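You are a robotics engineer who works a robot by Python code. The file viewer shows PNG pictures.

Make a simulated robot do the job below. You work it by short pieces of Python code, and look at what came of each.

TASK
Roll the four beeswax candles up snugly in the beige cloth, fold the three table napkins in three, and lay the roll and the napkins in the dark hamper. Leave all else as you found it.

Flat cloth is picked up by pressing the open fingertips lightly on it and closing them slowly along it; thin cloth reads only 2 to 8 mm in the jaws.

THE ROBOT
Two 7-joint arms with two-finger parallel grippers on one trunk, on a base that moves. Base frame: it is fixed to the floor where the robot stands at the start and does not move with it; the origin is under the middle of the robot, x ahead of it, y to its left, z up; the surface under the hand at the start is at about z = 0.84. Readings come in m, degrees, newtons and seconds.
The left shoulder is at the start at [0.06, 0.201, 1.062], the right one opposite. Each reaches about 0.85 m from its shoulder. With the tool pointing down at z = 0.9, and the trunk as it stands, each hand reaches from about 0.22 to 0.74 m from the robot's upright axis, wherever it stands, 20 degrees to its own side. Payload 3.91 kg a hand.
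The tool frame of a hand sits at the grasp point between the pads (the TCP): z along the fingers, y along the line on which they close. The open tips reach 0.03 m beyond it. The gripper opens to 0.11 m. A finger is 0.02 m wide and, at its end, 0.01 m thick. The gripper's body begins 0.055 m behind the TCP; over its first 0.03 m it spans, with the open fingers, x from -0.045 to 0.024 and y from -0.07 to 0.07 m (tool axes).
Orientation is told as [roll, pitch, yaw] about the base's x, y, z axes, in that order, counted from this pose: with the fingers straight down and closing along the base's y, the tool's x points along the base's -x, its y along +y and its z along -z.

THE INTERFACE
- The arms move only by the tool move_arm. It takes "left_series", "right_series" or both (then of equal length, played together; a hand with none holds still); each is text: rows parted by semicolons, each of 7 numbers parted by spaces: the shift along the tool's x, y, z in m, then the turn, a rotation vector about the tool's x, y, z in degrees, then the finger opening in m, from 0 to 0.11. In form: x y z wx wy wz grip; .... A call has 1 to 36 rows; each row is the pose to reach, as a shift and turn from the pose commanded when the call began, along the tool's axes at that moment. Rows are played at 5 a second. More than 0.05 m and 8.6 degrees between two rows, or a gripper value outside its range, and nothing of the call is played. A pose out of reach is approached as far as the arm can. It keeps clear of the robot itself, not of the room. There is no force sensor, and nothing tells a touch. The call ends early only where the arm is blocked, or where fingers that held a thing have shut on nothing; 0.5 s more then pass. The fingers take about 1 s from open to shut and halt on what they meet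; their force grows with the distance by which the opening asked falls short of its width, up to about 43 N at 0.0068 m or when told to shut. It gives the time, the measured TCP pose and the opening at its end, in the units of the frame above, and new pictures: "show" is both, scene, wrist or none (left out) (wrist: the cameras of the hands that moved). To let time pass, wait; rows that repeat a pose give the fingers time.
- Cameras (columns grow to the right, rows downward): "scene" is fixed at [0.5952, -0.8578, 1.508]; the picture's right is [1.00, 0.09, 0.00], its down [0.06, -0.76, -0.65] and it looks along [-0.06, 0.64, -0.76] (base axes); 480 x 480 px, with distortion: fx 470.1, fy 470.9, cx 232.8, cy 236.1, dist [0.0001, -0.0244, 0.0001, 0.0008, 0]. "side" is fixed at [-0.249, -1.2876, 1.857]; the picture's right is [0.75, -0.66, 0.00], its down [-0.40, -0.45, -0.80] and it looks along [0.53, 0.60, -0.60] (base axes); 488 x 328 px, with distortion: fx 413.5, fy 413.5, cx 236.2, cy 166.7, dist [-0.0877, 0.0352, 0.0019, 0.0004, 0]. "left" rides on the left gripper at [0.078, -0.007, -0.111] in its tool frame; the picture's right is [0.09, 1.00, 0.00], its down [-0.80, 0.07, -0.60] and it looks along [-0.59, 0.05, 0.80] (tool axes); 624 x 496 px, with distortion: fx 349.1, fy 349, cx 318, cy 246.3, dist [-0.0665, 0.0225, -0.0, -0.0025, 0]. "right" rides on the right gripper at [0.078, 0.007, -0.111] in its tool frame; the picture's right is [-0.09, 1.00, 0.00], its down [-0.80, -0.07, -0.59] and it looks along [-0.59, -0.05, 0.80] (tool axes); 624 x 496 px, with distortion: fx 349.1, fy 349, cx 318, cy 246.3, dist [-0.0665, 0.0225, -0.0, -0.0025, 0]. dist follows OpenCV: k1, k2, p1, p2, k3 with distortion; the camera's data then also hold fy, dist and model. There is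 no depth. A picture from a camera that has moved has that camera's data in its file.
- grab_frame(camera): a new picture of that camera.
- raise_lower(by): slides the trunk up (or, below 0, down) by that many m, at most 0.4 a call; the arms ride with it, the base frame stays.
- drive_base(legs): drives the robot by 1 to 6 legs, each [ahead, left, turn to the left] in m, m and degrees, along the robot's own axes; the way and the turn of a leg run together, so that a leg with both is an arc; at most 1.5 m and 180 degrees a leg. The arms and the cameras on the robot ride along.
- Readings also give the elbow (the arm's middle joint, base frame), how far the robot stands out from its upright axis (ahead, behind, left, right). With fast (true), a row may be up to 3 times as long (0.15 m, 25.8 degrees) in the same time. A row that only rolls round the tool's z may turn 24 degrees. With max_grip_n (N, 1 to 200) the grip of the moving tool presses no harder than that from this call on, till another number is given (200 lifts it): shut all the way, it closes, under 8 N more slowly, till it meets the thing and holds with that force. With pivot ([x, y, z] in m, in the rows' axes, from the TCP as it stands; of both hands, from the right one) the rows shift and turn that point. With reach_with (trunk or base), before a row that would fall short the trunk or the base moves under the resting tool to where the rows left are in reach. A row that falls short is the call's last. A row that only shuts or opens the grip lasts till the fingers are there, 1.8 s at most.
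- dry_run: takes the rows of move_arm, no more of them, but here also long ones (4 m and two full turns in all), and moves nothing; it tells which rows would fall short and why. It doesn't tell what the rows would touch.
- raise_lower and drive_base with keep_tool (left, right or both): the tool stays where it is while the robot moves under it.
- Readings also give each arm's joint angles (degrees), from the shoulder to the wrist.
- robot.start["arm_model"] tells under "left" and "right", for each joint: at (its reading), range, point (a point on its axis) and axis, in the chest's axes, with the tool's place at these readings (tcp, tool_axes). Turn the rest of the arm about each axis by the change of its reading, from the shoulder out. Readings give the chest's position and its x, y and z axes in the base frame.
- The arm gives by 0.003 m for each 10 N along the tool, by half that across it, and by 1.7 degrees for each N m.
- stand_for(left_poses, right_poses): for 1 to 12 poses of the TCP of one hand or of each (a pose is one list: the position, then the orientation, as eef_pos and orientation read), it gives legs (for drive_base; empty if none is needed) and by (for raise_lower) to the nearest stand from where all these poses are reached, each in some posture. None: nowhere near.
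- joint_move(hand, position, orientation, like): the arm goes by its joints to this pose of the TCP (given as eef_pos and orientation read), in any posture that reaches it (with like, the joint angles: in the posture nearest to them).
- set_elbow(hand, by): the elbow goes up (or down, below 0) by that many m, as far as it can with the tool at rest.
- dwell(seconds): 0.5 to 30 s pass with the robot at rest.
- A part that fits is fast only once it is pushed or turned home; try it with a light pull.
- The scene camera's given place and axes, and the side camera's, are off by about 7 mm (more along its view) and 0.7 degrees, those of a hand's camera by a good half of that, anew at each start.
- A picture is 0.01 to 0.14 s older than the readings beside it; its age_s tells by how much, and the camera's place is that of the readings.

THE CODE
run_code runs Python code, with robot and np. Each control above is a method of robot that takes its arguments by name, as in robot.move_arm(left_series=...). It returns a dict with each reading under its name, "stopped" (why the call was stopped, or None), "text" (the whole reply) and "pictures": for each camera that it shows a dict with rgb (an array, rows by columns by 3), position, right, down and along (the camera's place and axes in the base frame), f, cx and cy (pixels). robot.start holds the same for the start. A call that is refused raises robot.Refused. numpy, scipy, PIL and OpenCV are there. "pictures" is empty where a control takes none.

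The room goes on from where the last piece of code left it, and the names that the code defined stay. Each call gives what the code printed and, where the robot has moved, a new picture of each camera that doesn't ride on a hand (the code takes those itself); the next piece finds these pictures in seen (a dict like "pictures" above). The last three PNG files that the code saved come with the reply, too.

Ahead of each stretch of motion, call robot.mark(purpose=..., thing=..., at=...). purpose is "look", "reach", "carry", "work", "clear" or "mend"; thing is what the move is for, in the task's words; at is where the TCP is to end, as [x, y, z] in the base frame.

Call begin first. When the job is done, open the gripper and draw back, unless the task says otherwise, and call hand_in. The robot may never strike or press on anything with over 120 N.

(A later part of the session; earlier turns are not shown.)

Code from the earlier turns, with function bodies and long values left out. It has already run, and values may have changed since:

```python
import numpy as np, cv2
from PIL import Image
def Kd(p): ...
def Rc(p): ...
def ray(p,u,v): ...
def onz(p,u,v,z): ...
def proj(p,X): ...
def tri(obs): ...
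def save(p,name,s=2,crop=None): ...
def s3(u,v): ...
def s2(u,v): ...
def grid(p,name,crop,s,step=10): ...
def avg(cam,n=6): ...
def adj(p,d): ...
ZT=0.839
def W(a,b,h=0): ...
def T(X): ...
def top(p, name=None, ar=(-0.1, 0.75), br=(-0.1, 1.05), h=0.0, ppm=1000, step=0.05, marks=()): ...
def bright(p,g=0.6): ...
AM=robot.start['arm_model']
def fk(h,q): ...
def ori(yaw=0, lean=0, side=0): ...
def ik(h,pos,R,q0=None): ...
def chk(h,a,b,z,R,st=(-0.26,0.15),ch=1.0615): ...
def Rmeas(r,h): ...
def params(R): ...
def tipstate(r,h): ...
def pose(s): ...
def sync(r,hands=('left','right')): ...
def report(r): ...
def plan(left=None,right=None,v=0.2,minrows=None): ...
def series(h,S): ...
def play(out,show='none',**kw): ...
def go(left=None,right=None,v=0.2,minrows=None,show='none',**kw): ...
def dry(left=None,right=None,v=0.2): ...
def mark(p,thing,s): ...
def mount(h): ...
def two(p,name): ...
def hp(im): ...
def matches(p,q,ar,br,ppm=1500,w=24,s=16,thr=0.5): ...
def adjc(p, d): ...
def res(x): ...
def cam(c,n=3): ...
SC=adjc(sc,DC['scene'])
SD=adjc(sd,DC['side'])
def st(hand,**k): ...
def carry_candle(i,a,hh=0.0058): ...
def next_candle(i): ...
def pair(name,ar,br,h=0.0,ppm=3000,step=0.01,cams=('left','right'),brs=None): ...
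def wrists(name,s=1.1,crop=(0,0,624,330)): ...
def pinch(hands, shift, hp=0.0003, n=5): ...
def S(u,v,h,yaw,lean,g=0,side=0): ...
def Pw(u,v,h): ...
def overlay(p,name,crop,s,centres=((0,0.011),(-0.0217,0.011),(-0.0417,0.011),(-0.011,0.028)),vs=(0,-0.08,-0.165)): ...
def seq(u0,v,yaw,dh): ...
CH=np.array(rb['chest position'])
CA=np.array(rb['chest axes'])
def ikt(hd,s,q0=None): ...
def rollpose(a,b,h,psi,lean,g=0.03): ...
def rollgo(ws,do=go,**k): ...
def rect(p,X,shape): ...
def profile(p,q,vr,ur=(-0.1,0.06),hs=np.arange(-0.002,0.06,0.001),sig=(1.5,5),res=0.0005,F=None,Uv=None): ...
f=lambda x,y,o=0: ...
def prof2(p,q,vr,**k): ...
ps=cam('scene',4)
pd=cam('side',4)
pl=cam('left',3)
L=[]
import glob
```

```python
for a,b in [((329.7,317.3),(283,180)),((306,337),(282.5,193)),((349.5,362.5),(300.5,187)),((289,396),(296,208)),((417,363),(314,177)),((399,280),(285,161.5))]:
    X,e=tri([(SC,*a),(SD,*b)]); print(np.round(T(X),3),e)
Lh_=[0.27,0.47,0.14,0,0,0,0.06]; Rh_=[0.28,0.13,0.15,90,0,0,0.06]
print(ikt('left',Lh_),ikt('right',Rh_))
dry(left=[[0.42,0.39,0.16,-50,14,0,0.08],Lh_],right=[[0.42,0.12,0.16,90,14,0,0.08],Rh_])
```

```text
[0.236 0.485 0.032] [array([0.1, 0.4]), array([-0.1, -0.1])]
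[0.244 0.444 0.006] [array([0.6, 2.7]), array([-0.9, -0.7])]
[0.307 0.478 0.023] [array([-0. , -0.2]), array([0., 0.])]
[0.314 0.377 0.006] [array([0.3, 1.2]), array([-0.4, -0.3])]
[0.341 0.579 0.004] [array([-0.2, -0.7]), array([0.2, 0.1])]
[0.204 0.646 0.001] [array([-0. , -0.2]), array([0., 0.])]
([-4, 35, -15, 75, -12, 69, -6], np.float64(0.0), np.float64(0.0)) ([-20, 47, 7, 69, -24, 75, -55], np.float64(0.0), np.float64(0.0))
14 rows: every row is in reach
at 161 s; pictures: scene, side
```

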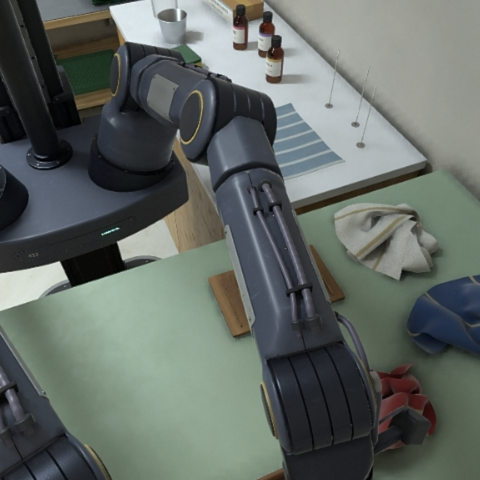

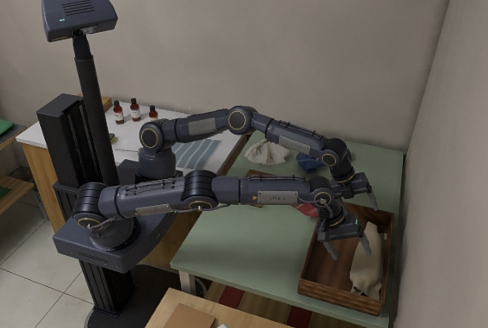

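```python
am=robot.start['arm_model']
for hd in ('left','right'):
    print(hd,[j['range'] for j in am[hd]['joints']] if 'joints' in am[hd] else am[hd].keys())
for s in ([0.25,0.3,0.45,0,60,0,0],[0.25,0.3,0.45,0,45,0,0],[0.25,0.3,0.45,0,30,0,0],[0.3,0.46,0.44,0,50,0,0],[0.25,0.3,0.45,-90,45,0,0],[0.25,0.3,0.45,-90,30,-30,0],[0.37,0.31,0.31,-90,20,0,0],[0.37,0.31,0.31,-90,35,0,0],[0.08,0.31,0.31,-90,0,0,0],[0.08,0.31,0.02,-90,0,0,0],[0.08,0.31,0.02,-90,20,0,0]):
    print(s,ikt('left',s,[-4, 35, -15, 75, -12, 69, -6]))
for s in ([0.25,0.25,0.15,90,0,80,0],[0.25,0.25,0.15,90,0,60,0],[0.25,0.25,0.15,90,0,45,0],[0.37,0.03,0.31,90,20,0,0],[0.08,0.03,0.02,90,0,0,0],[0.08,0.03,0.02,90,20,0,0]):
    print(s,ikt('right',s,[-20, 47, 7, 69, -24, 75, -55]))
```

```text
left dict_keys(['at', 'range', 'point', 'axis', 'slides', 'tcp', 'tool_axes'])
right dict_keys(['at', 'range', 'point', 'axis', 'slides', 'tcp', 'tool_axes'])
[0.25, 0.3, 0.45, 0, 60, 0, 0] ([-26, 0, 8, 97, -57, 47, 48], np.float64(0.0), np.float64(0.0))
[0.25, 0.3, 0.45, 0, 45, 0, 0] ([-32, 6, 2, 81, -40, 64, 32], np.float64(0.0), np.float64(0.0))
[0.25, 0.3, 0.45, 0, 30, 0, 0] ([-35, 16, -6, 64, -29, 82, 22], np.float64(0.0), np.float64(0.0))
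[0.3, 0.46, 0.44, 0, 50, 0, 0] ([-13, 4, -8, 78, -20, 49, 1], np.float64(0.0), np.float64(0.0))
[0.25, 0.3, 0.45, -90, 45, 0, 0] ([-28, 6, 7, 81, -41, 64, -57], np.float64(0.0), np.float64(0.0))
[0.25, 0.3, 0.45, -90, 30, -30, 0] ([-13, 9, 5, 71, 0, 70, -72], np.float64(0.0), np.float64(0.0))
[0.37, 0.31, 0.31, -90, 20, 0, 0] ([-17, 38, 1, 51, -25, 78, -75], np.float64(0.0), np.float64(0.0))
[0.37, 0.31, 0.31, -90, 35, 0, 0] ([-17, 28, 2, 72, -34, 54, -65], np.float64(0.0), np.float64(0.0))
[0.08, 0.31, 0.31, -90, 0, 0, 0] ([-23, 4, 6, 96, -18, 90, -61], np.float64(0.0), np.float64(0.0))
[0.08, 0.31, 0.02, -90, 0, 0, 0] ([-8, 29, 4, 126, -39, 36, -46], np.float64(0.0), np.float64(0.0))
[0.08, 0.31, 0.02, -90, 20, 0, 0] ([-6, 26, 9, 142, -98, 27, 13], np.float64(0.0), np.float64(0.0))
[0.25, 0.25, 0.15, 90, 0, 80, 0] ([34, 77, 66, 91, -6, 33, -88], np.float64(0.0), np.float64(0.0))
[0.25, 0.25, 0.15, 90, 0, 60, 0] ([19, 57, 50, 90, -1, 35, -78], np.float64(0.0), np.float64(0.0))
[0.25, 0.25, 0.15, 90, 0, 45, 0] ([3, 48, 33, 86, -1, 42, -69], np.float64(0.0), np.float64(0.0))
[0.37, 0.03, 0.31, 90, 20, 0, 0] ([-16, 38, 5, 53, -29, 78, -69], np.float64(0.0), np.float64(0.0))
[0.08, 0.03, 0.02, 90, 0, 0, 0] ([-17, 30, -2, 127, -35, 34, -42], np.float64(0.0), np.float64(0.0))
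[0.08, 0.03, 0.02, 90, 20, 0, 0] ([-3, 30, 20, 142, -96, 35, 20], np.float64(0.0), np.float64(0.0))
at 161 s; pictures: none, as the robot has not moved
```

```python
print(AM['left']['range'])
Lh_=[0.25,0.525,0.11,0,0,-25,0.05]; Rh_=[0.27,0.07,0.17,90,0,35,0.06]
print(ikt('left',Lh_),ikt('right',Rh_))
mark('reach','red table napkin',[0.25,0.47,0.015,0,0,-35,0])
r=go(left=[[0.41,0.41,0.16,-50,14,-8,0.07],Lh_],right=[[0.42,0.10,0.16,90,15,14,0.08],Rh_],v=0.22)
N1=cam('left',3); S1=cam('scene',3); D1=cam('side',3)
grid(N1,'a.png',(60,0,560,320),2.2,20)
```

```text
[[-129.0, 129.0], [-84.0, 118.0], [-147.0, 147.0], [2.0, 152.0], [-164.0, 164.0], [-115.0, 115.0], [-172.0, 172.0]]
([22, 38, -3, 67, 6, 78, -28], np.float64(0.0), np.float64(0.0)) ([13, 36, 25, 82, 0, 61, -82], np.float64(0.0), np.float64(0.0))
left tip [0.2491 0.5253 0.1096] ang [  0.1   0.  -25. ] g 0.0513 err mm [-0.9  0.3 -0.4] q [28, 38, 6, 67, 1, 77, -25]
right tip [0.2676 0.0705 0.1706] ang [90.2  0.  35.1] g 0.0603 err mm [-2.4  0.5  0.6] q [15, 36, 28, 83, -1, 61, -81]
t 164.6 stopped None
at 165 s; pictures: scene, side, a.png
```

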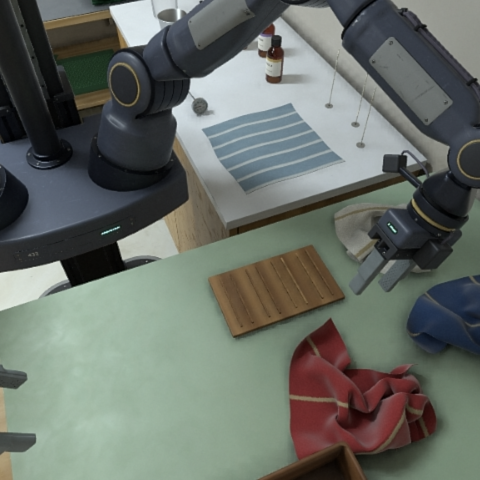

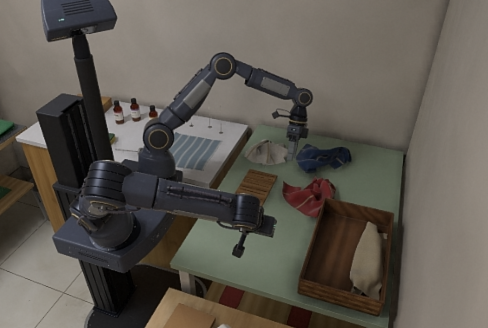

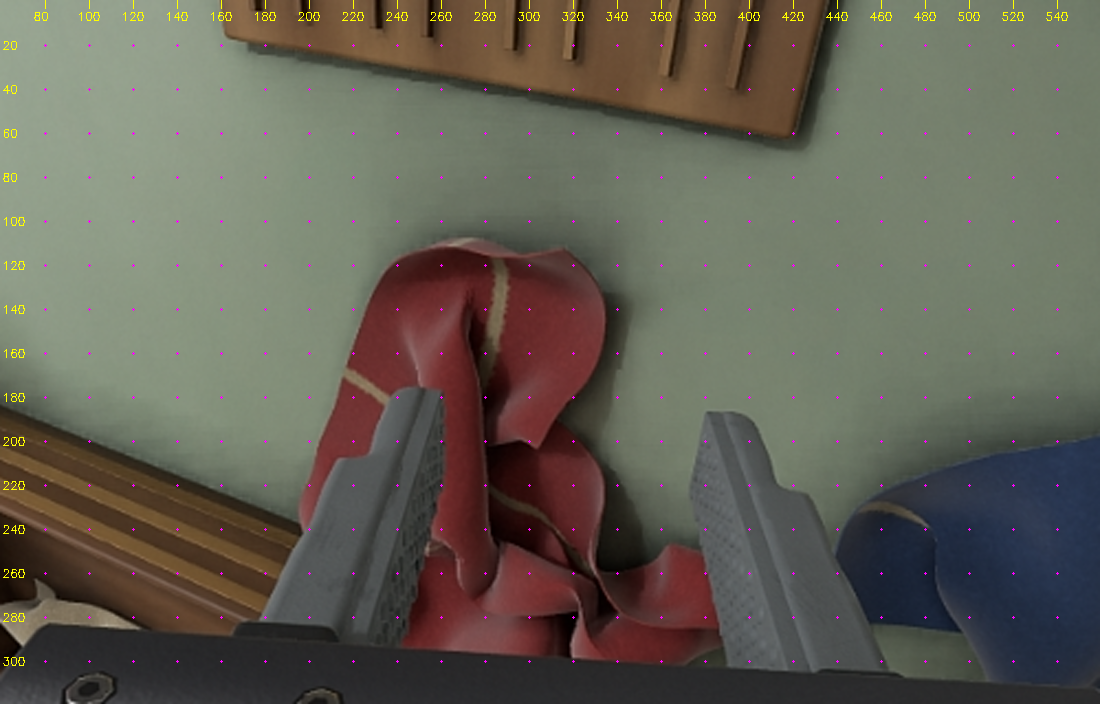

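```python
grid(bright(N1,1.3) if False else N1,'a.png',(210,85,360,225),7,10)
grid(S1,'b.png',(280,305,380,405),9,10)
```

```text
at 165 s; pictures: a.png, b.png
```

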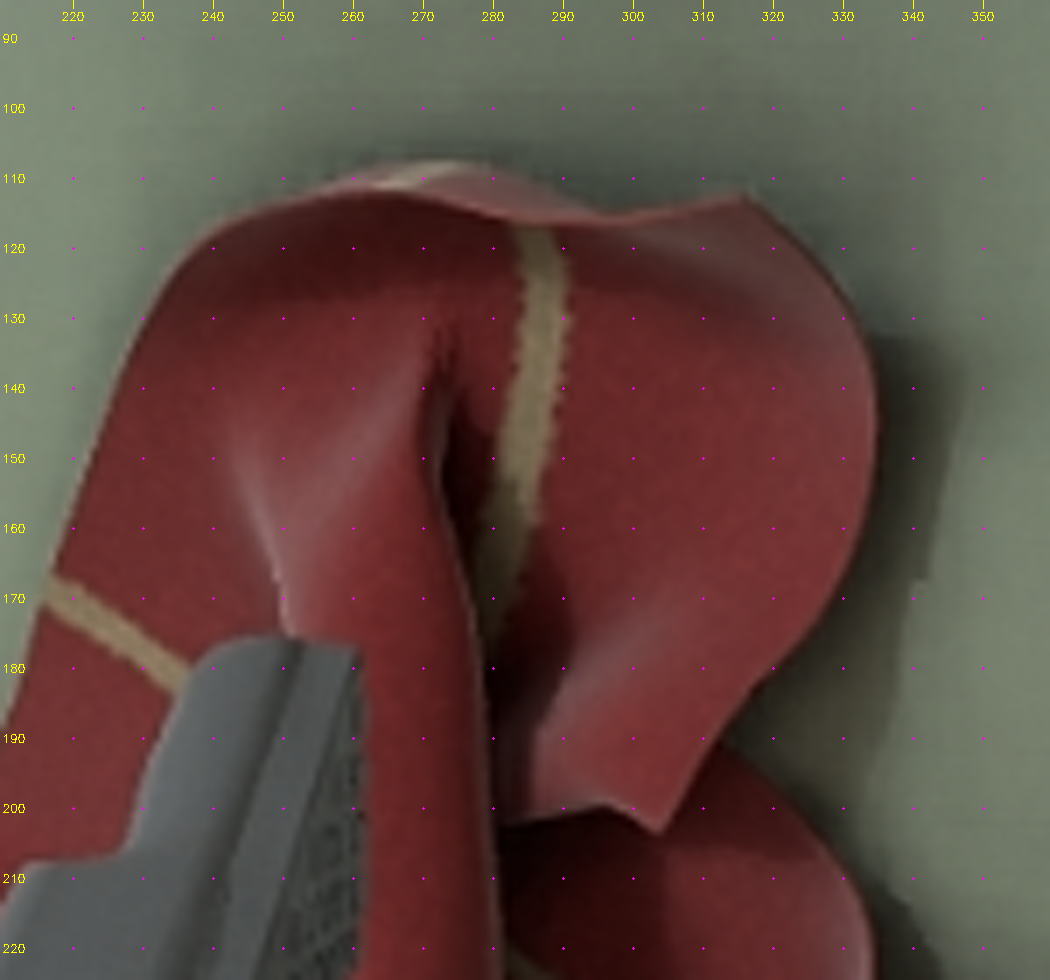

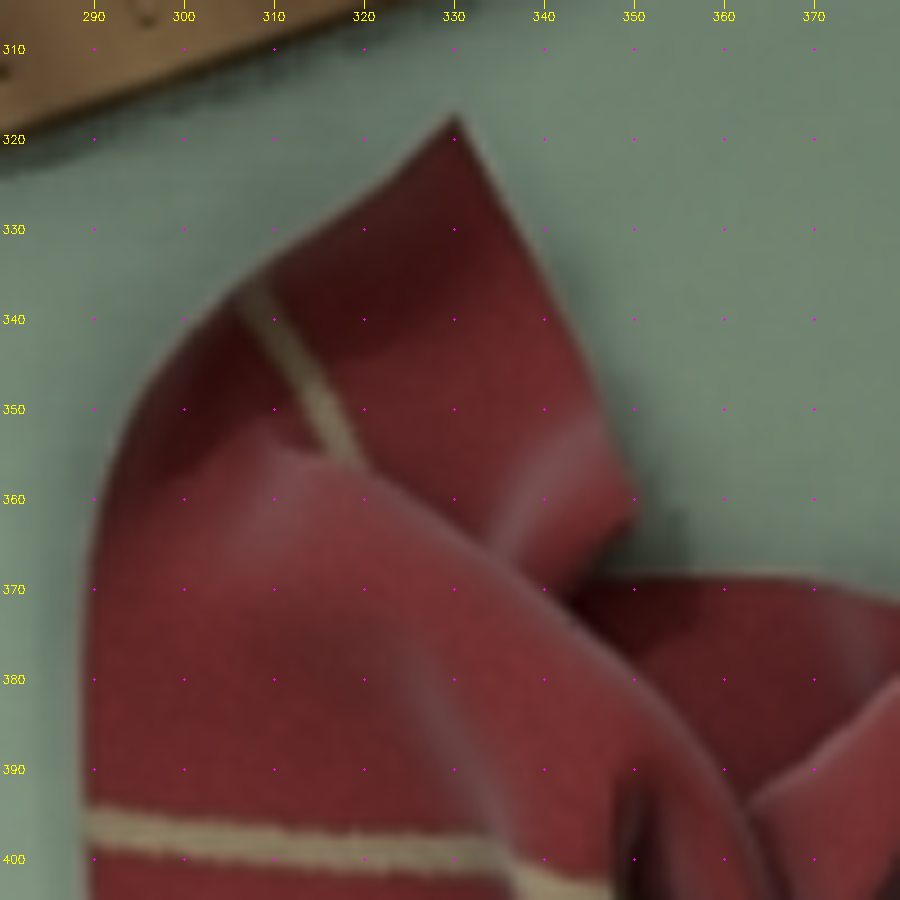

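```python
def tr(*obs):
    X,e=tri(list(obs)); print(np.round(T(X),4),[list(x) for x in e]); return T(X)
tr((N1,316,112.3),(S1,330.2,317))
tr((N1,265,111.5),(S1,307,335.5))
tr((N1,304,203.5),(S1,350,361))
tr((N1,216,168),(S1,289,396))
def epi(p,u,v,q,hs):
    for h in hs:
        X=onz(p,u,v,ZT+h); print(h,np.round(T(X)[:2],4),np.round(proj(q,X)[0],1))
epi(N1,334.5,145,S1,[0,0.005,0.01,0.015,0.02])
epi(N1,287,127,S1,[0,0.005,0.01,0.015,0.02])
```

```text
[0.2345 0.4863 0.0318] [[np.float64(0.2), np.float64(0.4)], [np.float64(-0.1), np.float64(-0.1)]]
[0.2444 0.4419 0.0217] [[np.float64(-0.0), np.float64(-0.0)], [np.float64(0.1), np.float64(0.0)]]
[0.3066 0.4788 0.0248] [[np.float64(-0.0), np.float64(-0.0)], [np.float64(0.1), np.float64(-0.0)]]
[0.3114 0.378  0.0038] [[np.float64(0.2), np.float64(0.2)], [np.float64(-0.1), np.float64(-0.1)]]
0 [0.2648 0.4892] [338.4 342.3]
0.005 [0.2628 0.491 ] [339.3 339.3]
0.01 [0.2609 0.4929] [340.2 336.3]
0.015 [0.2589 0.4948] [341.2 333.3]
0.02 [0.257  0.4966] [342.1 330.3]
0 [0.2598 0.4483] [313.8 349. ]
0.005 [0.258 0.451] [315.2 345.9]
0.01 [0.2561 0.4537] [316.6 342.8]
0.015 [0.2543 0.4564] [318.  339.6]
0.02 [0.2524 0.4592] [319.4 336.4]
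at 165 s; pictures: none, as the robot has not moved
```

```python
G=[0.243,0.476,0.009,-77,0,0,0.04]
mark('reach','red table napkin',G)
r=go(left=[[0.243,0.483,0.06,-70,0,-4,0.04],G],v=[0.15,0.1])
wr=cam('left',2); 
r=go(left=[st('left',g=0.0)],minrows=2)
wr2=cam('left',2)
Image.fromarray(np.hstack([wr['rgb'][40:320,150:480],wr2['rgb'][40:320,150:480]])).resize((1320,560),Image.BICUBIC).save('a.png')
```

```text
left tip [0.2421 0.4753 0.0086] ang [-76.9   0.   -0.2] g 0.0414 err mm [-0.9 -0.7 -0.4] q [18, 41, 9, 88, -33, 52, -69]
right tip [0.2675 0.0702 0.1706] ang [90.2  0.  35.1] g 0.0603 err mm [-2.5  0.2  0.6] q [15, 36, 28, 84, -1, 61, -81]
t 167.7 stopped None
left tip [0.2427 0.4756 0.0098] ang [-76.9  -0.1  -0.2] g 0.0018 err mm [-0.3 -0.4  0.8] q [18, 41, 9, 88, -33, 52, -69]
right tip [0.2674 0.0701 0.1706] ang [90.2  0.  35.1] g 0.0603 err mm [-2.6  0.1  0.6] q [15, 36, 28, 83, -1, 61, -81]
t 173.8 stopped None
at 174 s; pictures: scene, side, a.png
```

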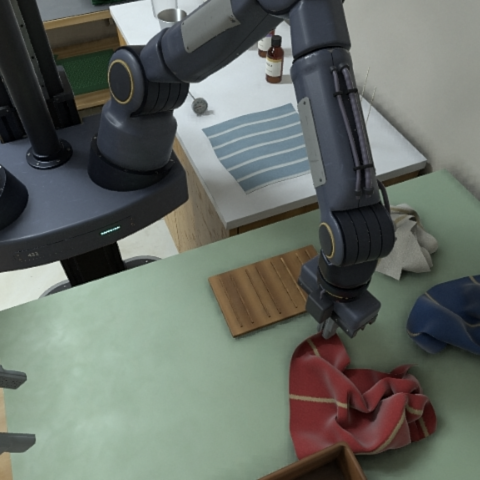

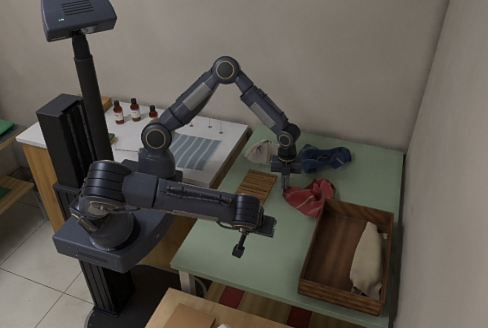

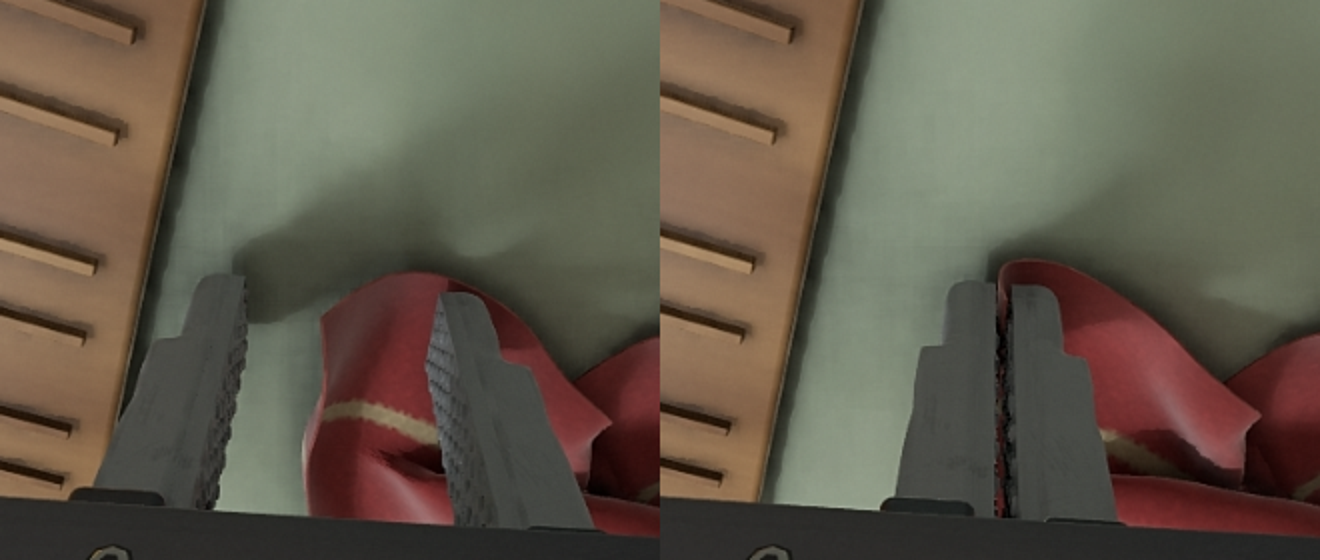

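```python
E=[0.24,0.30,0.44,-90,35,-25,0]
wp=[[0.262,0.47,0.13,-82,3,0,0],[0.285,0.45,0.30,-88,22,-10,0],[0.27,0.39,0.42,-90,35,-20,0],E]
dry(left=wp)
mark('carry','red table napkin',E)
r=go(left=wp,v=0.2)
S2=cam('scene',3); D2=cam('side',3); R2=cam('right',3); N2=cam('left',3)
Image.fromarray(np.hstack([N2['rgb'],R2['rgb']])).save('a.png')
grid(S2,'b.png',(100,150,420,480),3,20)
grid(D2,'c.png',(200,40,380,260),5,10)
```

```text
13 rows: every row is in reach
left tip [0.2391 0.3018 0.44  ] ang [-89.8  35.1 -24.8] g 0.0016 err mm [-0.9  1.8  0. ] q [7, 4, 30, 79, -11, 63, -66]
right tip [0.2674 0.07   0.1706] ang [90.2  0.  35.1] g 0.0603 err mm [-2.6 -0.   0.6] q [15, 36, 28, 83, -1, 61, -81]
t 177.7 stopped None
at 180 s; pictures: scene, side, a.png, b.png, c.png
```

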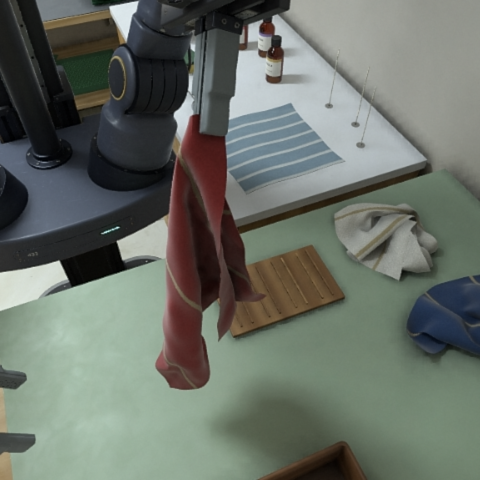

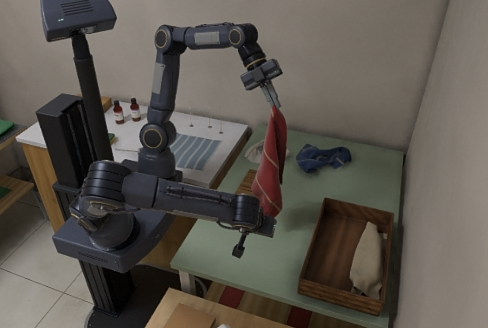

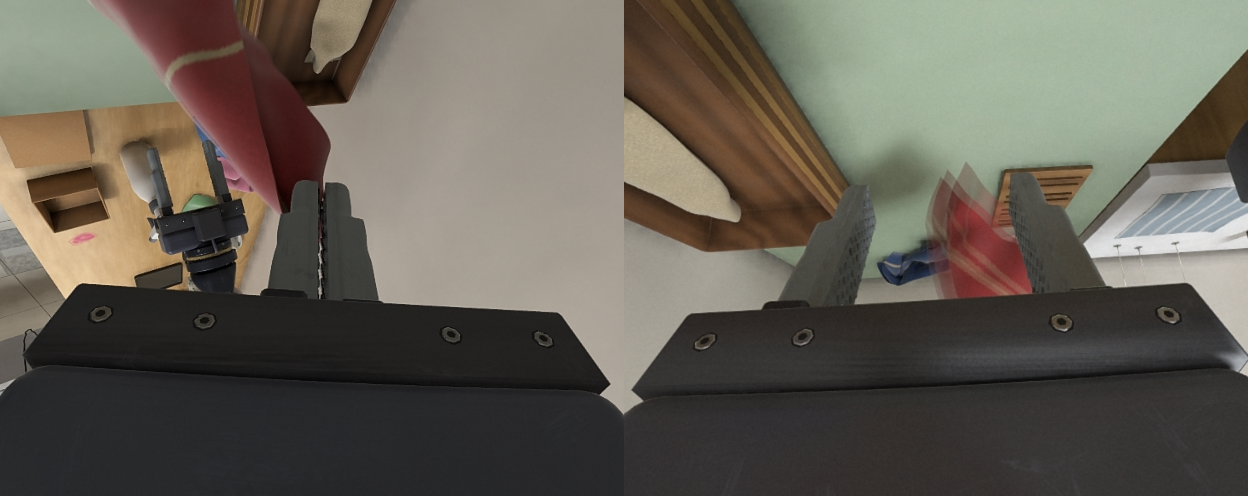

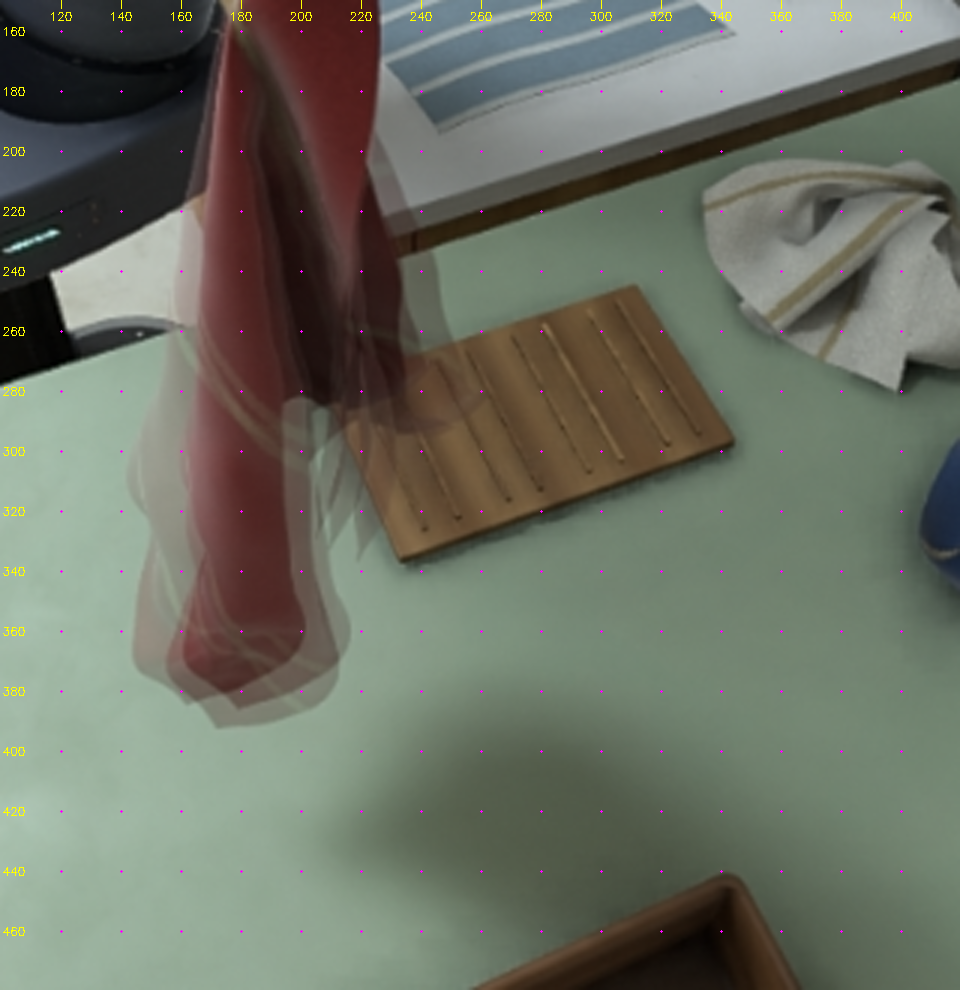

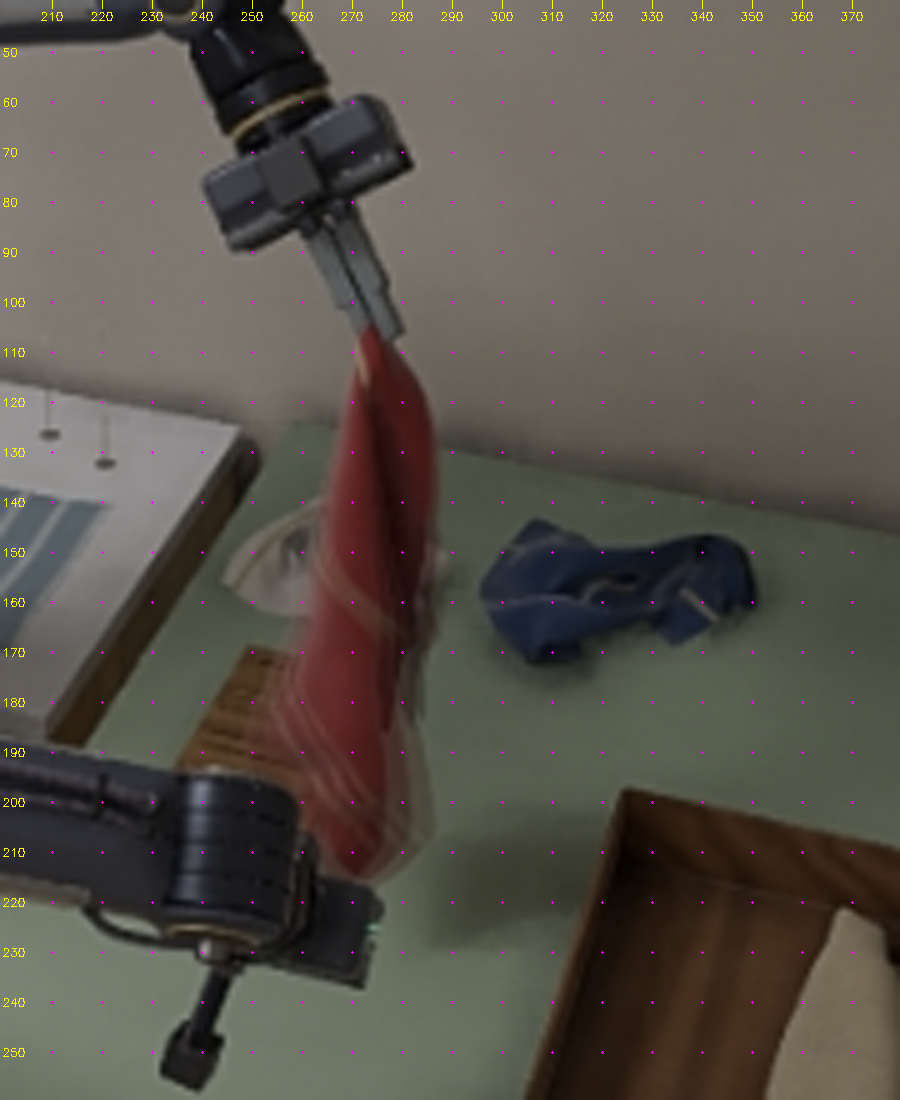

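```python
import time
time.sleep(3)
S2=cam('scene',1); D2=cam('side',1); R2=cam('right',1)
grid(bright(S2,0.7),'b.png',(130,100,300,410),4,10)
grid(bright(D2,0.7),'c.png',(235,95,305,230),9,5)
grid(R2,'a.png',(240,130,440,310),5,10)
```

```text
at 182 s; pictures: b.png, c.png, a.png
```

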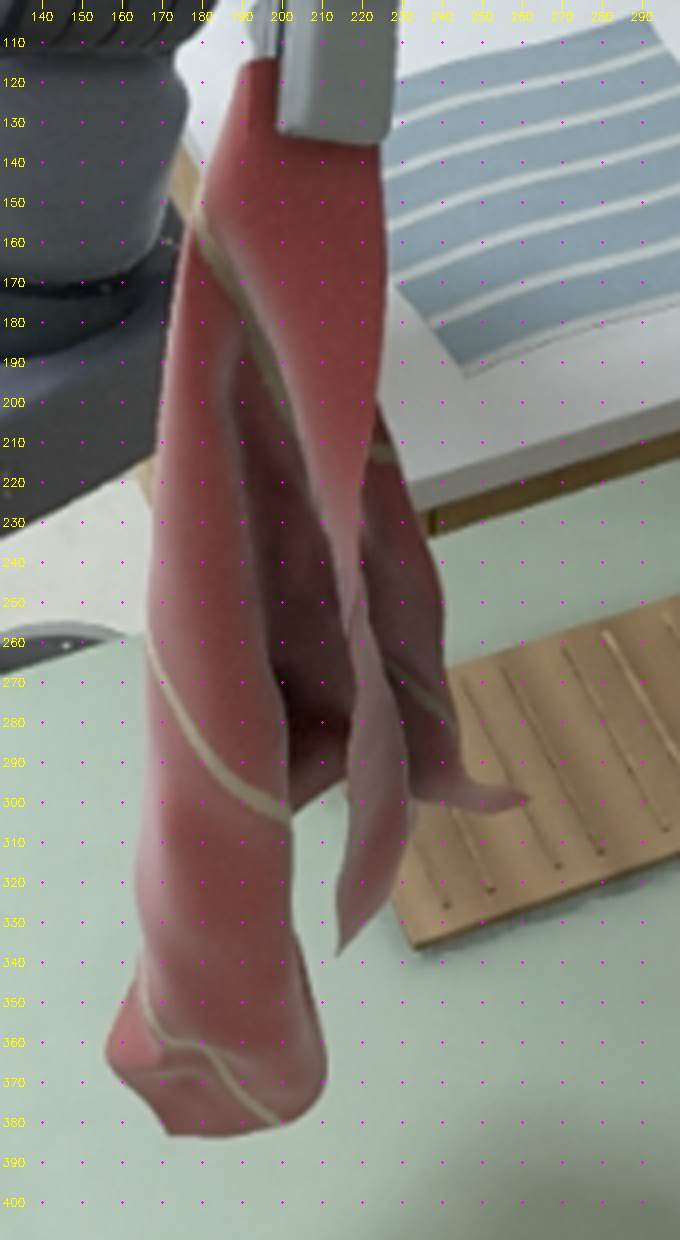

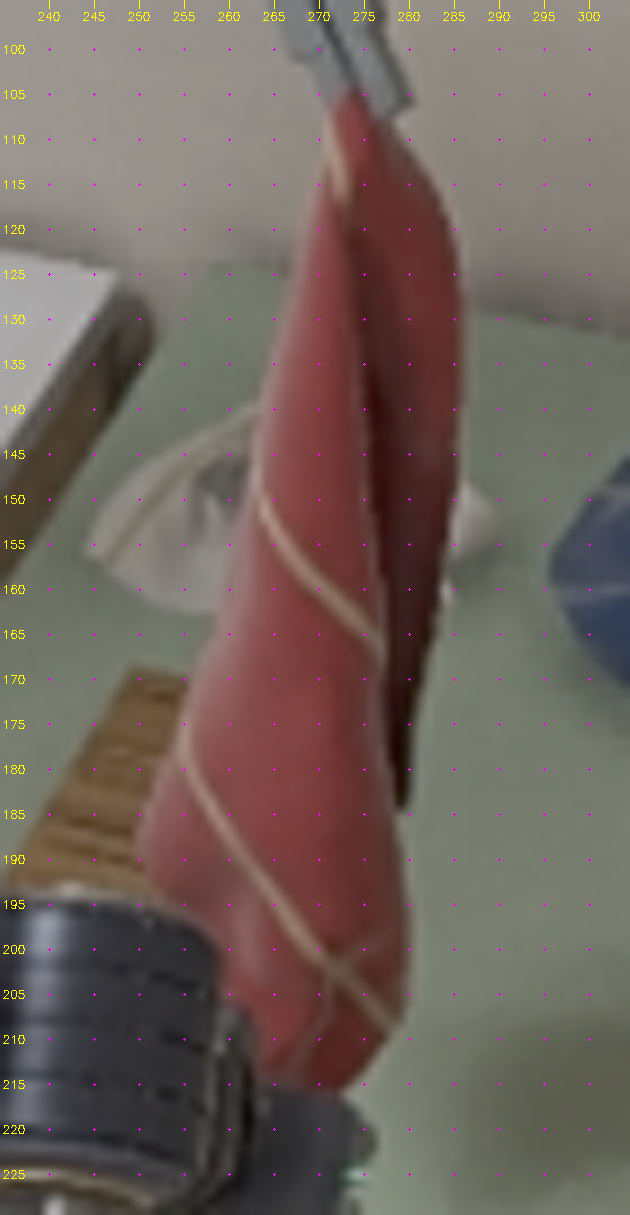

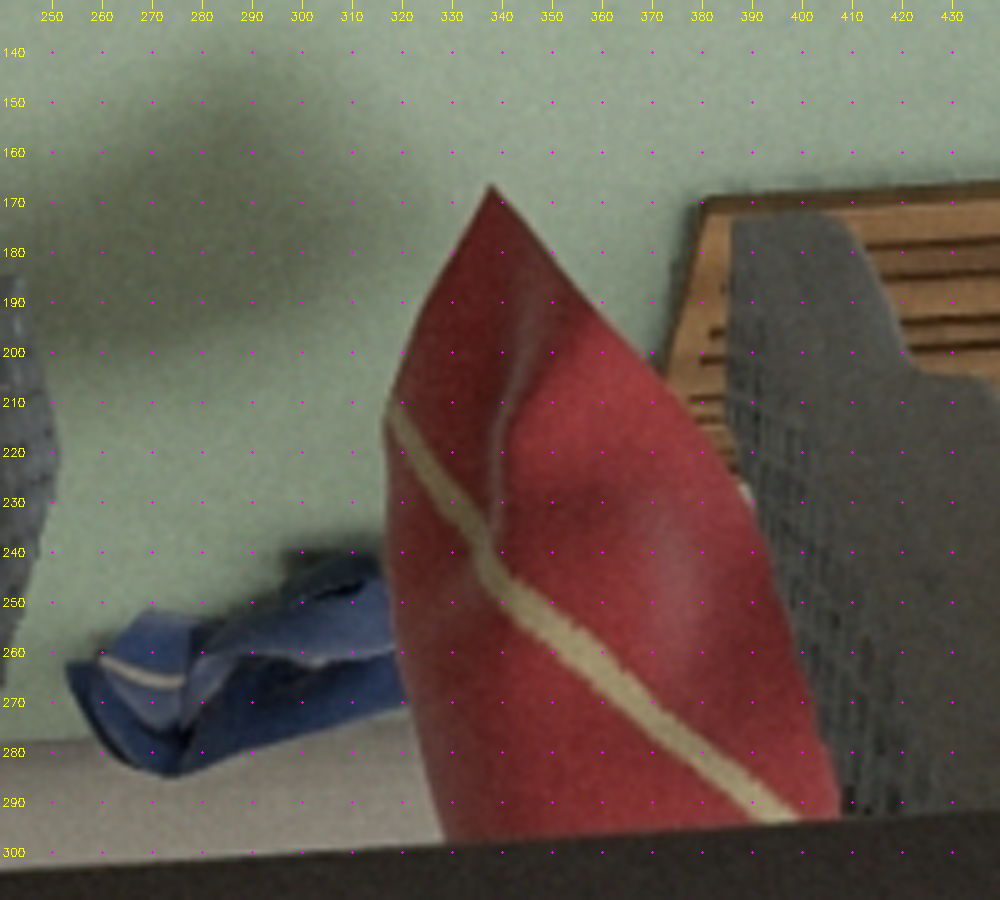

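```python
def tr(*obs):
    X,e=tri(list(obs)); print(np.round(T(X),4),np.round(np.array(e),1).tolist()); return T(X)
tr((S2,172,383),(R2,338,166.5))
tr((S2,214,338),(D2,279,184.5))
tr((S2,201,305),(D2,277,168))
tr((S2,199,380),(R2,318,210),(D2,278,208))
for h in (0.12,0.14,0.16,0.18): print(h,T(onz(S2,262,299,ZT+h)))
fr=[cam('scene',1) for i in range(4)]
Image.fromarray(np.hstack([bright(f,0.7)['rgb'][240:410,140:280] for f in fr])).resize((1400,425),Image.BICUBIC).save('a.png')
```

```text
[0.2524 0.2269 0.0622] [[0.0, -0.1], [-0.1, -0.1]]
[0.267  0.2853 0.1722] [[-0.0, -0.2], [0.1, 0.0]]
[0.2598 0.2756 0.2431] [[-0.1, -1.4], [0.3, 0.3]]
[0.2753 0.2591 0.0931] [[0.3, -0.3], [0.1, 0.8], [-0.0, 0.3]]
0.12 [0.21240471 0.37585331 0.12      ]
0.14 [0.22336408 0.36964617 0.14      ]
0.16 [0.23432345 0.36343902 0.16      ]
0.18 [0.24528282 0.35723188 0.18      ]
at 182 s; pictures: a.png
```

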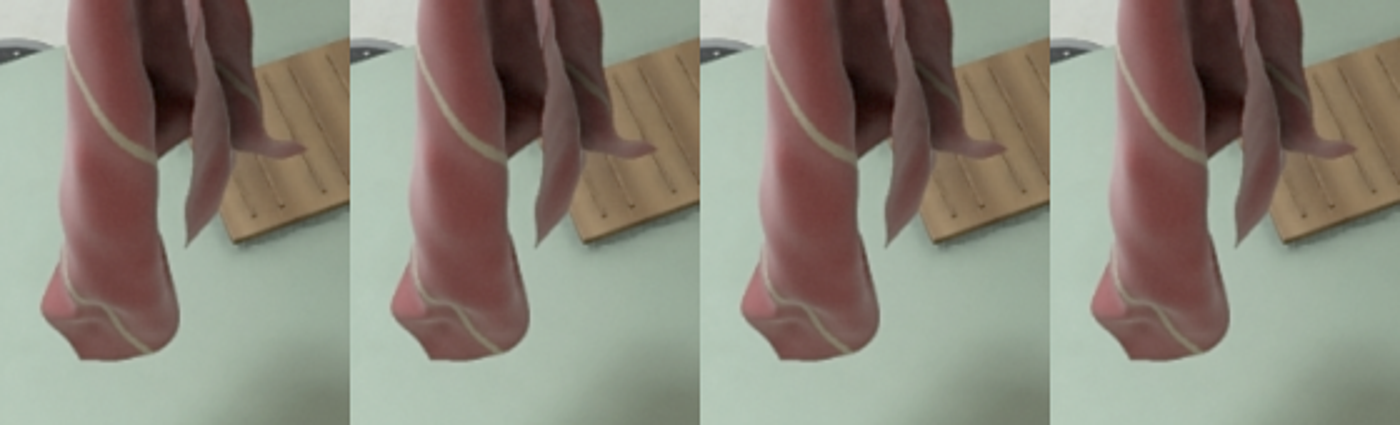

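```python
for s in ([0.24,0.31,0.43,90,22,-12,0],[0.24,0.31,0.43,0,22,-12,0],[0.24,0.31,0.43,70,25,-15,0]): print(ikt('left',s))
RP=[0.245,0.13,0.19,90,10,70,0.05]
print(ikt('right',RP), ikt('right',[0.245,0.26,0.175,90,10,70,0.05]))
q=ikt('right',RP)[0]; p,Rq,pts=fk('right',np.array(q,float)); print([np.round(T(CH+CA.T@np.array(x)),3).tolist() for x in pts])
dry(left=[[0.24,0.31,0.43,80,24,-14,0]],right=[RP])
```

```text
([113, -41, 80, 63, 44, 94, 75], np.float64(0.0), np.float64(0.0))
([-10, 15, 18, 63, -21, 86, 22], np.float64(0.0), np.float64(0.0))
([-11, 12, 14, 67, -17, 80, 91], np.float64(0.0), np.float64(0.0))
([44, 48, 58, 103, 19, 34, -101], np.float64(0.0), np.float64(0.0)) ([26, 58, 56, 101, 8, 16, -88], np.float64(0.0), np.float64(0.0))
[[-0.2, 0.005, 0.072], [-0.199, -0.05, 0.223], [-0.142, -0.121, 0.269], [-0.011, -0.286, 0.376], [0.057, -0.222, 0.342], [0.202, -0.086, 0.269], [0.215, -0.021, 0.246]]
25 rows: every row is in reach
at 182 s; pictures: scene, side
```

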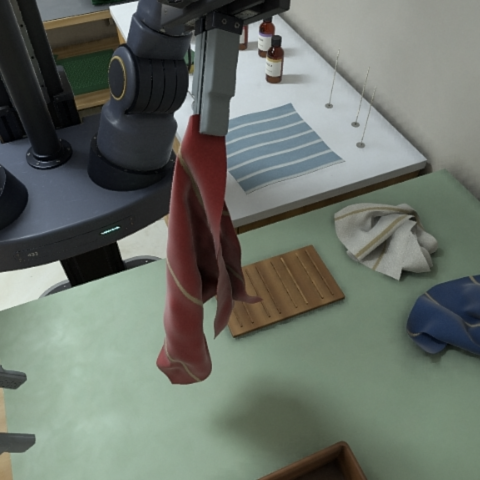

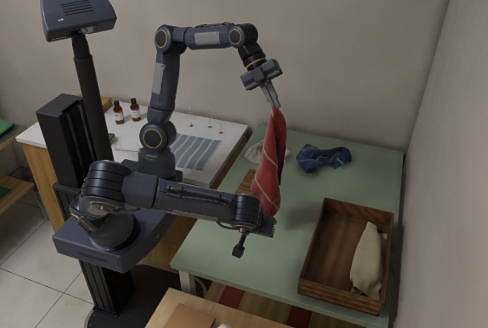

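```python
RP=[0.235,0.12,0.19,90,10,68,0.05]
mark('reach','second corner of the red table napkin',[0.245,0.26,0.175,90,10,70,0])
r=go(left=[[0.24,0.31,0.44,70,25,-15,0]],right=[RP])
def settle(c='scene',tol=2.0,n=12):
    a=cam(c,1)['rgb'].astype(np.float32)
    for i in range(n):
        time.sleep(0.6); b=cam(c,1)['rgb'].astype(np.float32)
        d=cv2.GaussianBlur(np.abs(cv2.GaussianBlur(a-b,(0,0),1.5)).max(2),(0,0),1); k=(d>14).sum(); a=b
        if k<15: break
    print('settled',i,k)
settle()
S2=cam('scene',1); D2=cam('side',1); R2=cam('right',1)
grid(bright(S2,0.7),'b.png',(100,100,300,410),4,10)
grid(bright(D2,0.7),'c.png',(235,95,305,230),9,5)
grid(R2,'a.png',(160,0,480,310),3.5,20)
```

```text
left tip [0.2389 0.3111 0.4402] ang [ 70.   25.1 -15. ] g 0.0016 err mm [-1.1  1.1  0.2] q [-10, 12, 16, 65, -17, 82, 92]
right tip [0.2326 0.1197 0.1911] ang [90.1 10.1 67.9] g 0.0513 err mm [-2.4 -0.3  1.1] q [43, 42, 53, 105, 26, 36, -107]
t 187.5 stopped None
settled 5 0
at 192 s; pictures: scene, side, b.png, c.png, a.png
```

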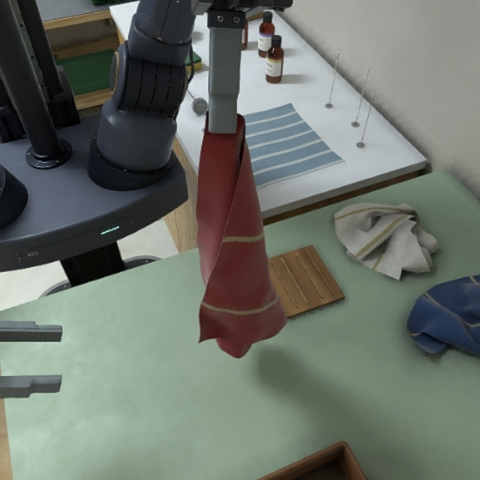

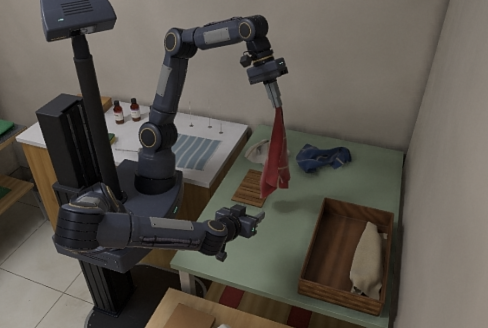

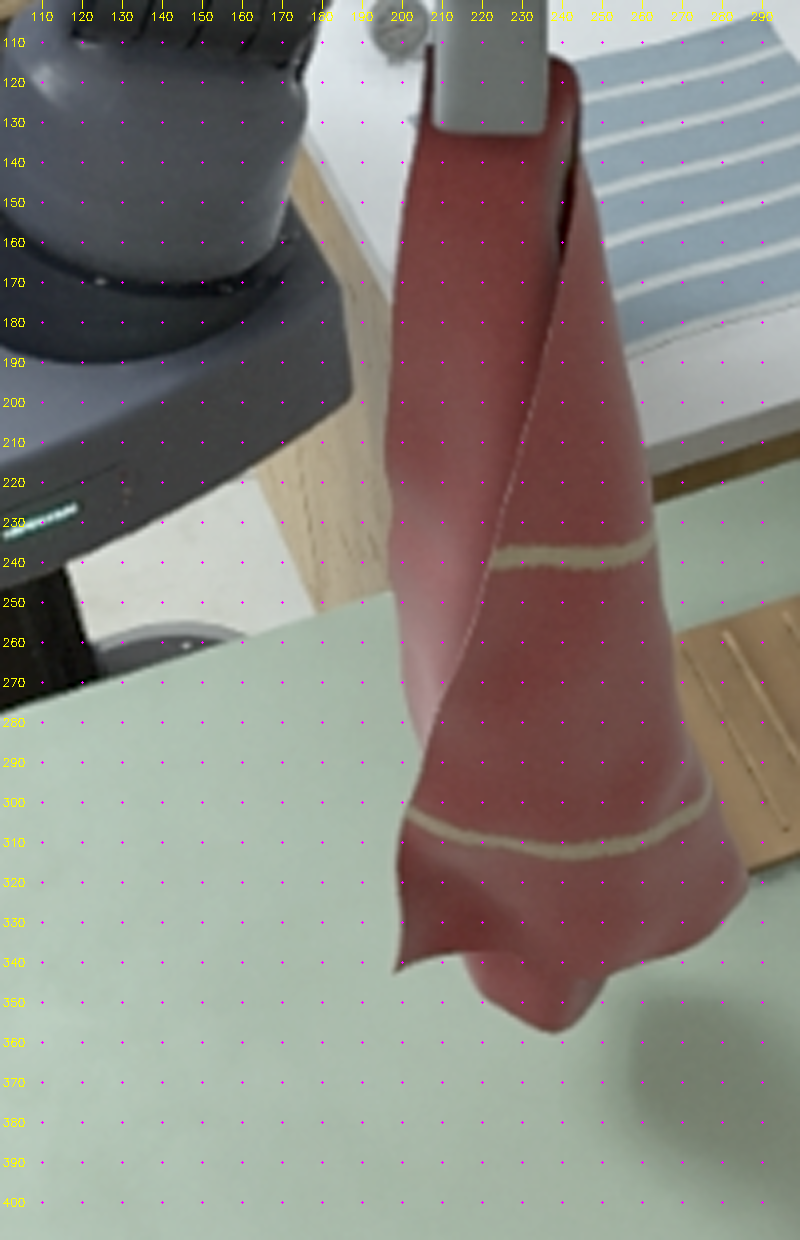

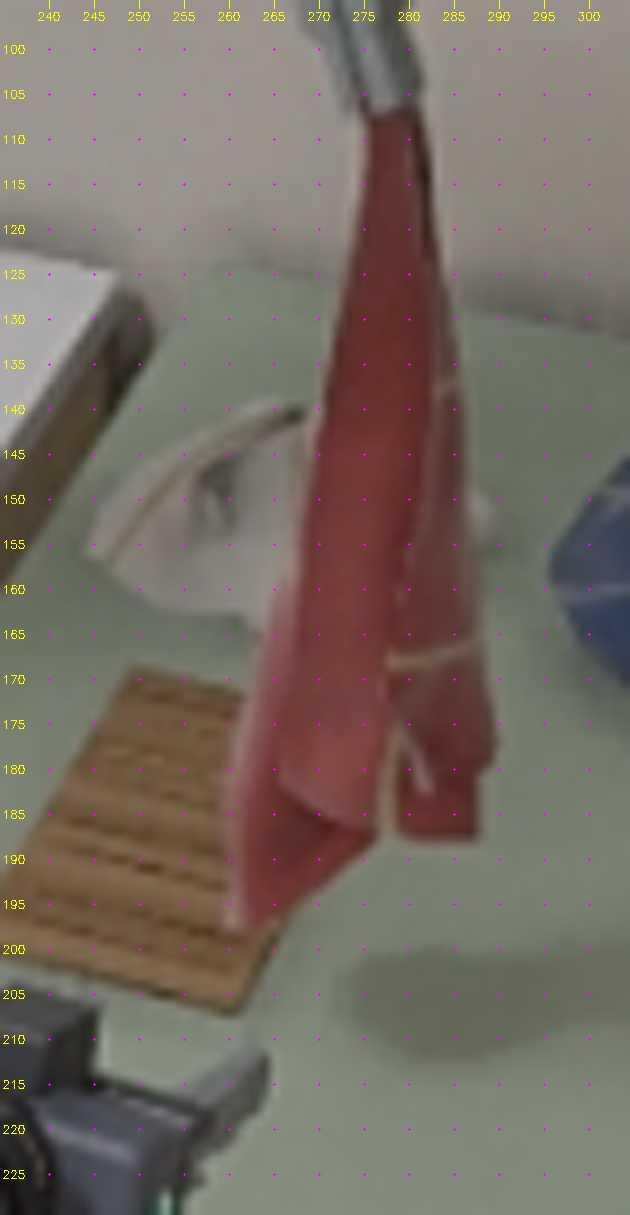

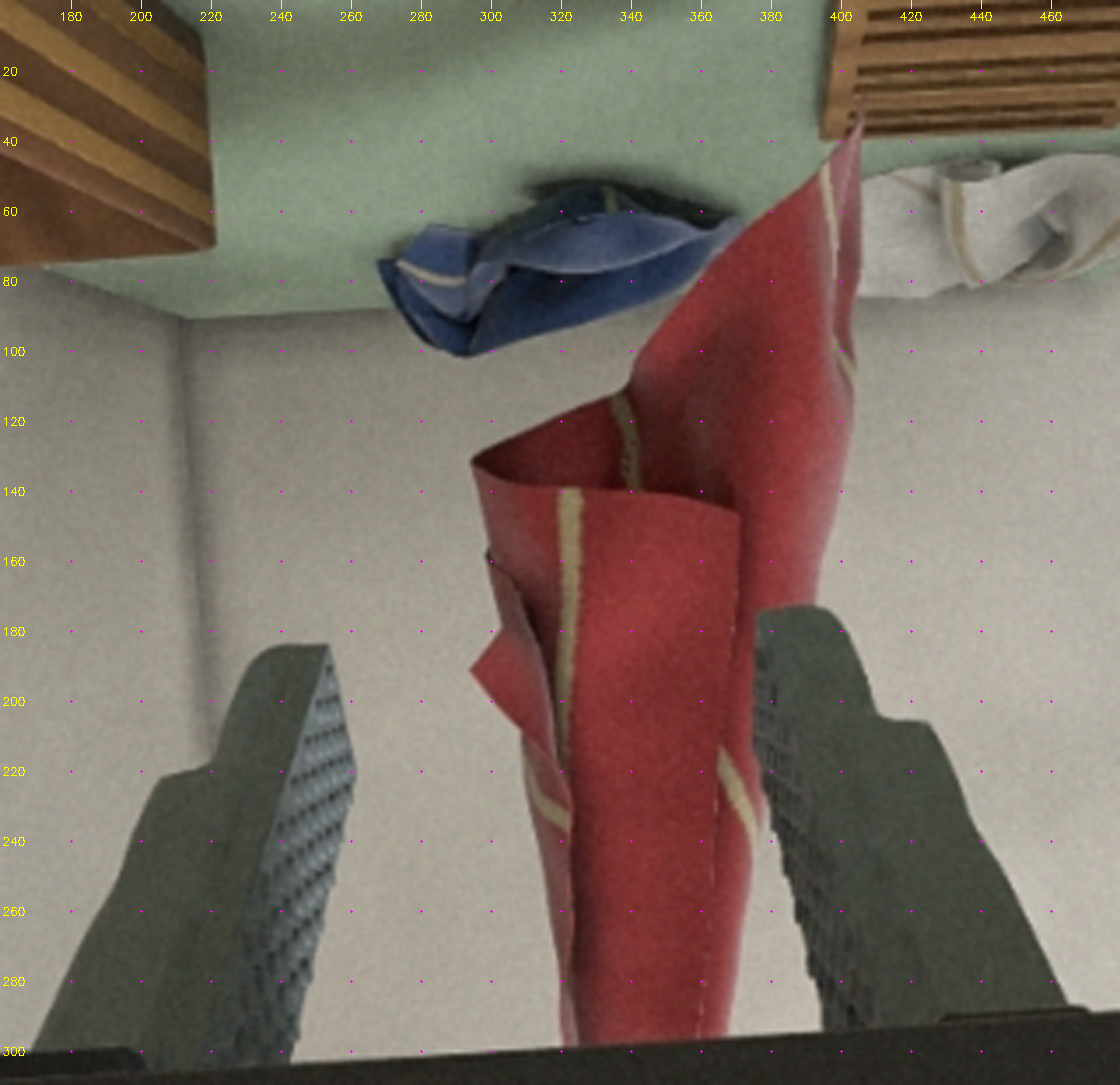

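```python
c4=tr((S2,198,342.5),(R2,294,191))
tr((S2,198,342.5),(R2,294,191),(D2,282,182))
s3=tr((S2,201,302),(R2,323,236))
tr((S2,222,239),(D2,282.5,138))
tr((R2,371,146),(D2,266,181))
tr((R2,294,131),(D2,277,187))
for uv in [(212,337),(222,337),(235,340),(250,342)]:
    print(uv)
    epi(S2,*uv,R2,[0.15,0.16,0.17,0.18])
print('edge'); epi(S2,200,325,R2,[0.18,0.19,0.2,0.21])
grid(R2,'a.png',(280,140,340,250),9,10)
```

```text
[0.2812 0.2621 0.204 ] [[0.0, -0.0], [-0.0, -0.0]]
[0.2812 0.2621 0.2041] [[0.0, -0.2], [0.1, 0.1], [0.0, 0.0]]
[0.2592 0.276  0.2464] [[-0.2, -0.6], [-0.6, -0.3]]
[0.2631 0.3004 0.3419] [[0.1, 0.7], [-0.1, -0.2]]
[0.2186 0.2964 0.1662] [[-1.3, -0.5], [-0.3, -0.2]]
[0.2724 0.2753 0.1598] [[12.2, 7.4], [2.6, 2.7]]
(212, 337)
0.15 [0.2541 0.287 ] [329.1 127. ]
0.16 [0.2591 0.2854] [323.3 138.8]
0.17 [0.2641 0.2839] [317.7 150.4]
0.18 [0.2691 0.2823] [312.  161.9]
(222, 337)
0.15 [0.2589 0.2983] [325.9 128. ]
0.16 [0.2638 0.2965] [320.5 139.3]
0.17 [0.2687 0.2947] [315.1 150.5]
0.18 [0.2736 0.2929] [309.7 161.6]
(235, 340)
0.15 [0.2688 0.3114] [318.1 129.1]
0.16 [0.2735 0.3093] [313.  139.9]
0.17 [0.2782 0.3073] [308.  150.6]
0.18 [0.2829 0.3052] [303.  161.3]
(250, 342)
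0.15 [0.2783 0.3271] [311.7 130.3]
0.16 [0.2829 0.3247] [307.1 140.6]
0.17 [0.2874 0.3224] [302.4 150.8]
0.18 [0.2919 0.3201] [297.8 161. ]
edge
0.18 [0.2491 0.275 ] [332.8 162. ]
0.19 [0.2545 0.2735] [326.5 173.7]
0.2 [0.2599 0.2721] [320.2 185.4]
0.21 [0.2653 0.2707] [314.1 196.9]
at 192 s; pictures: a.png
```

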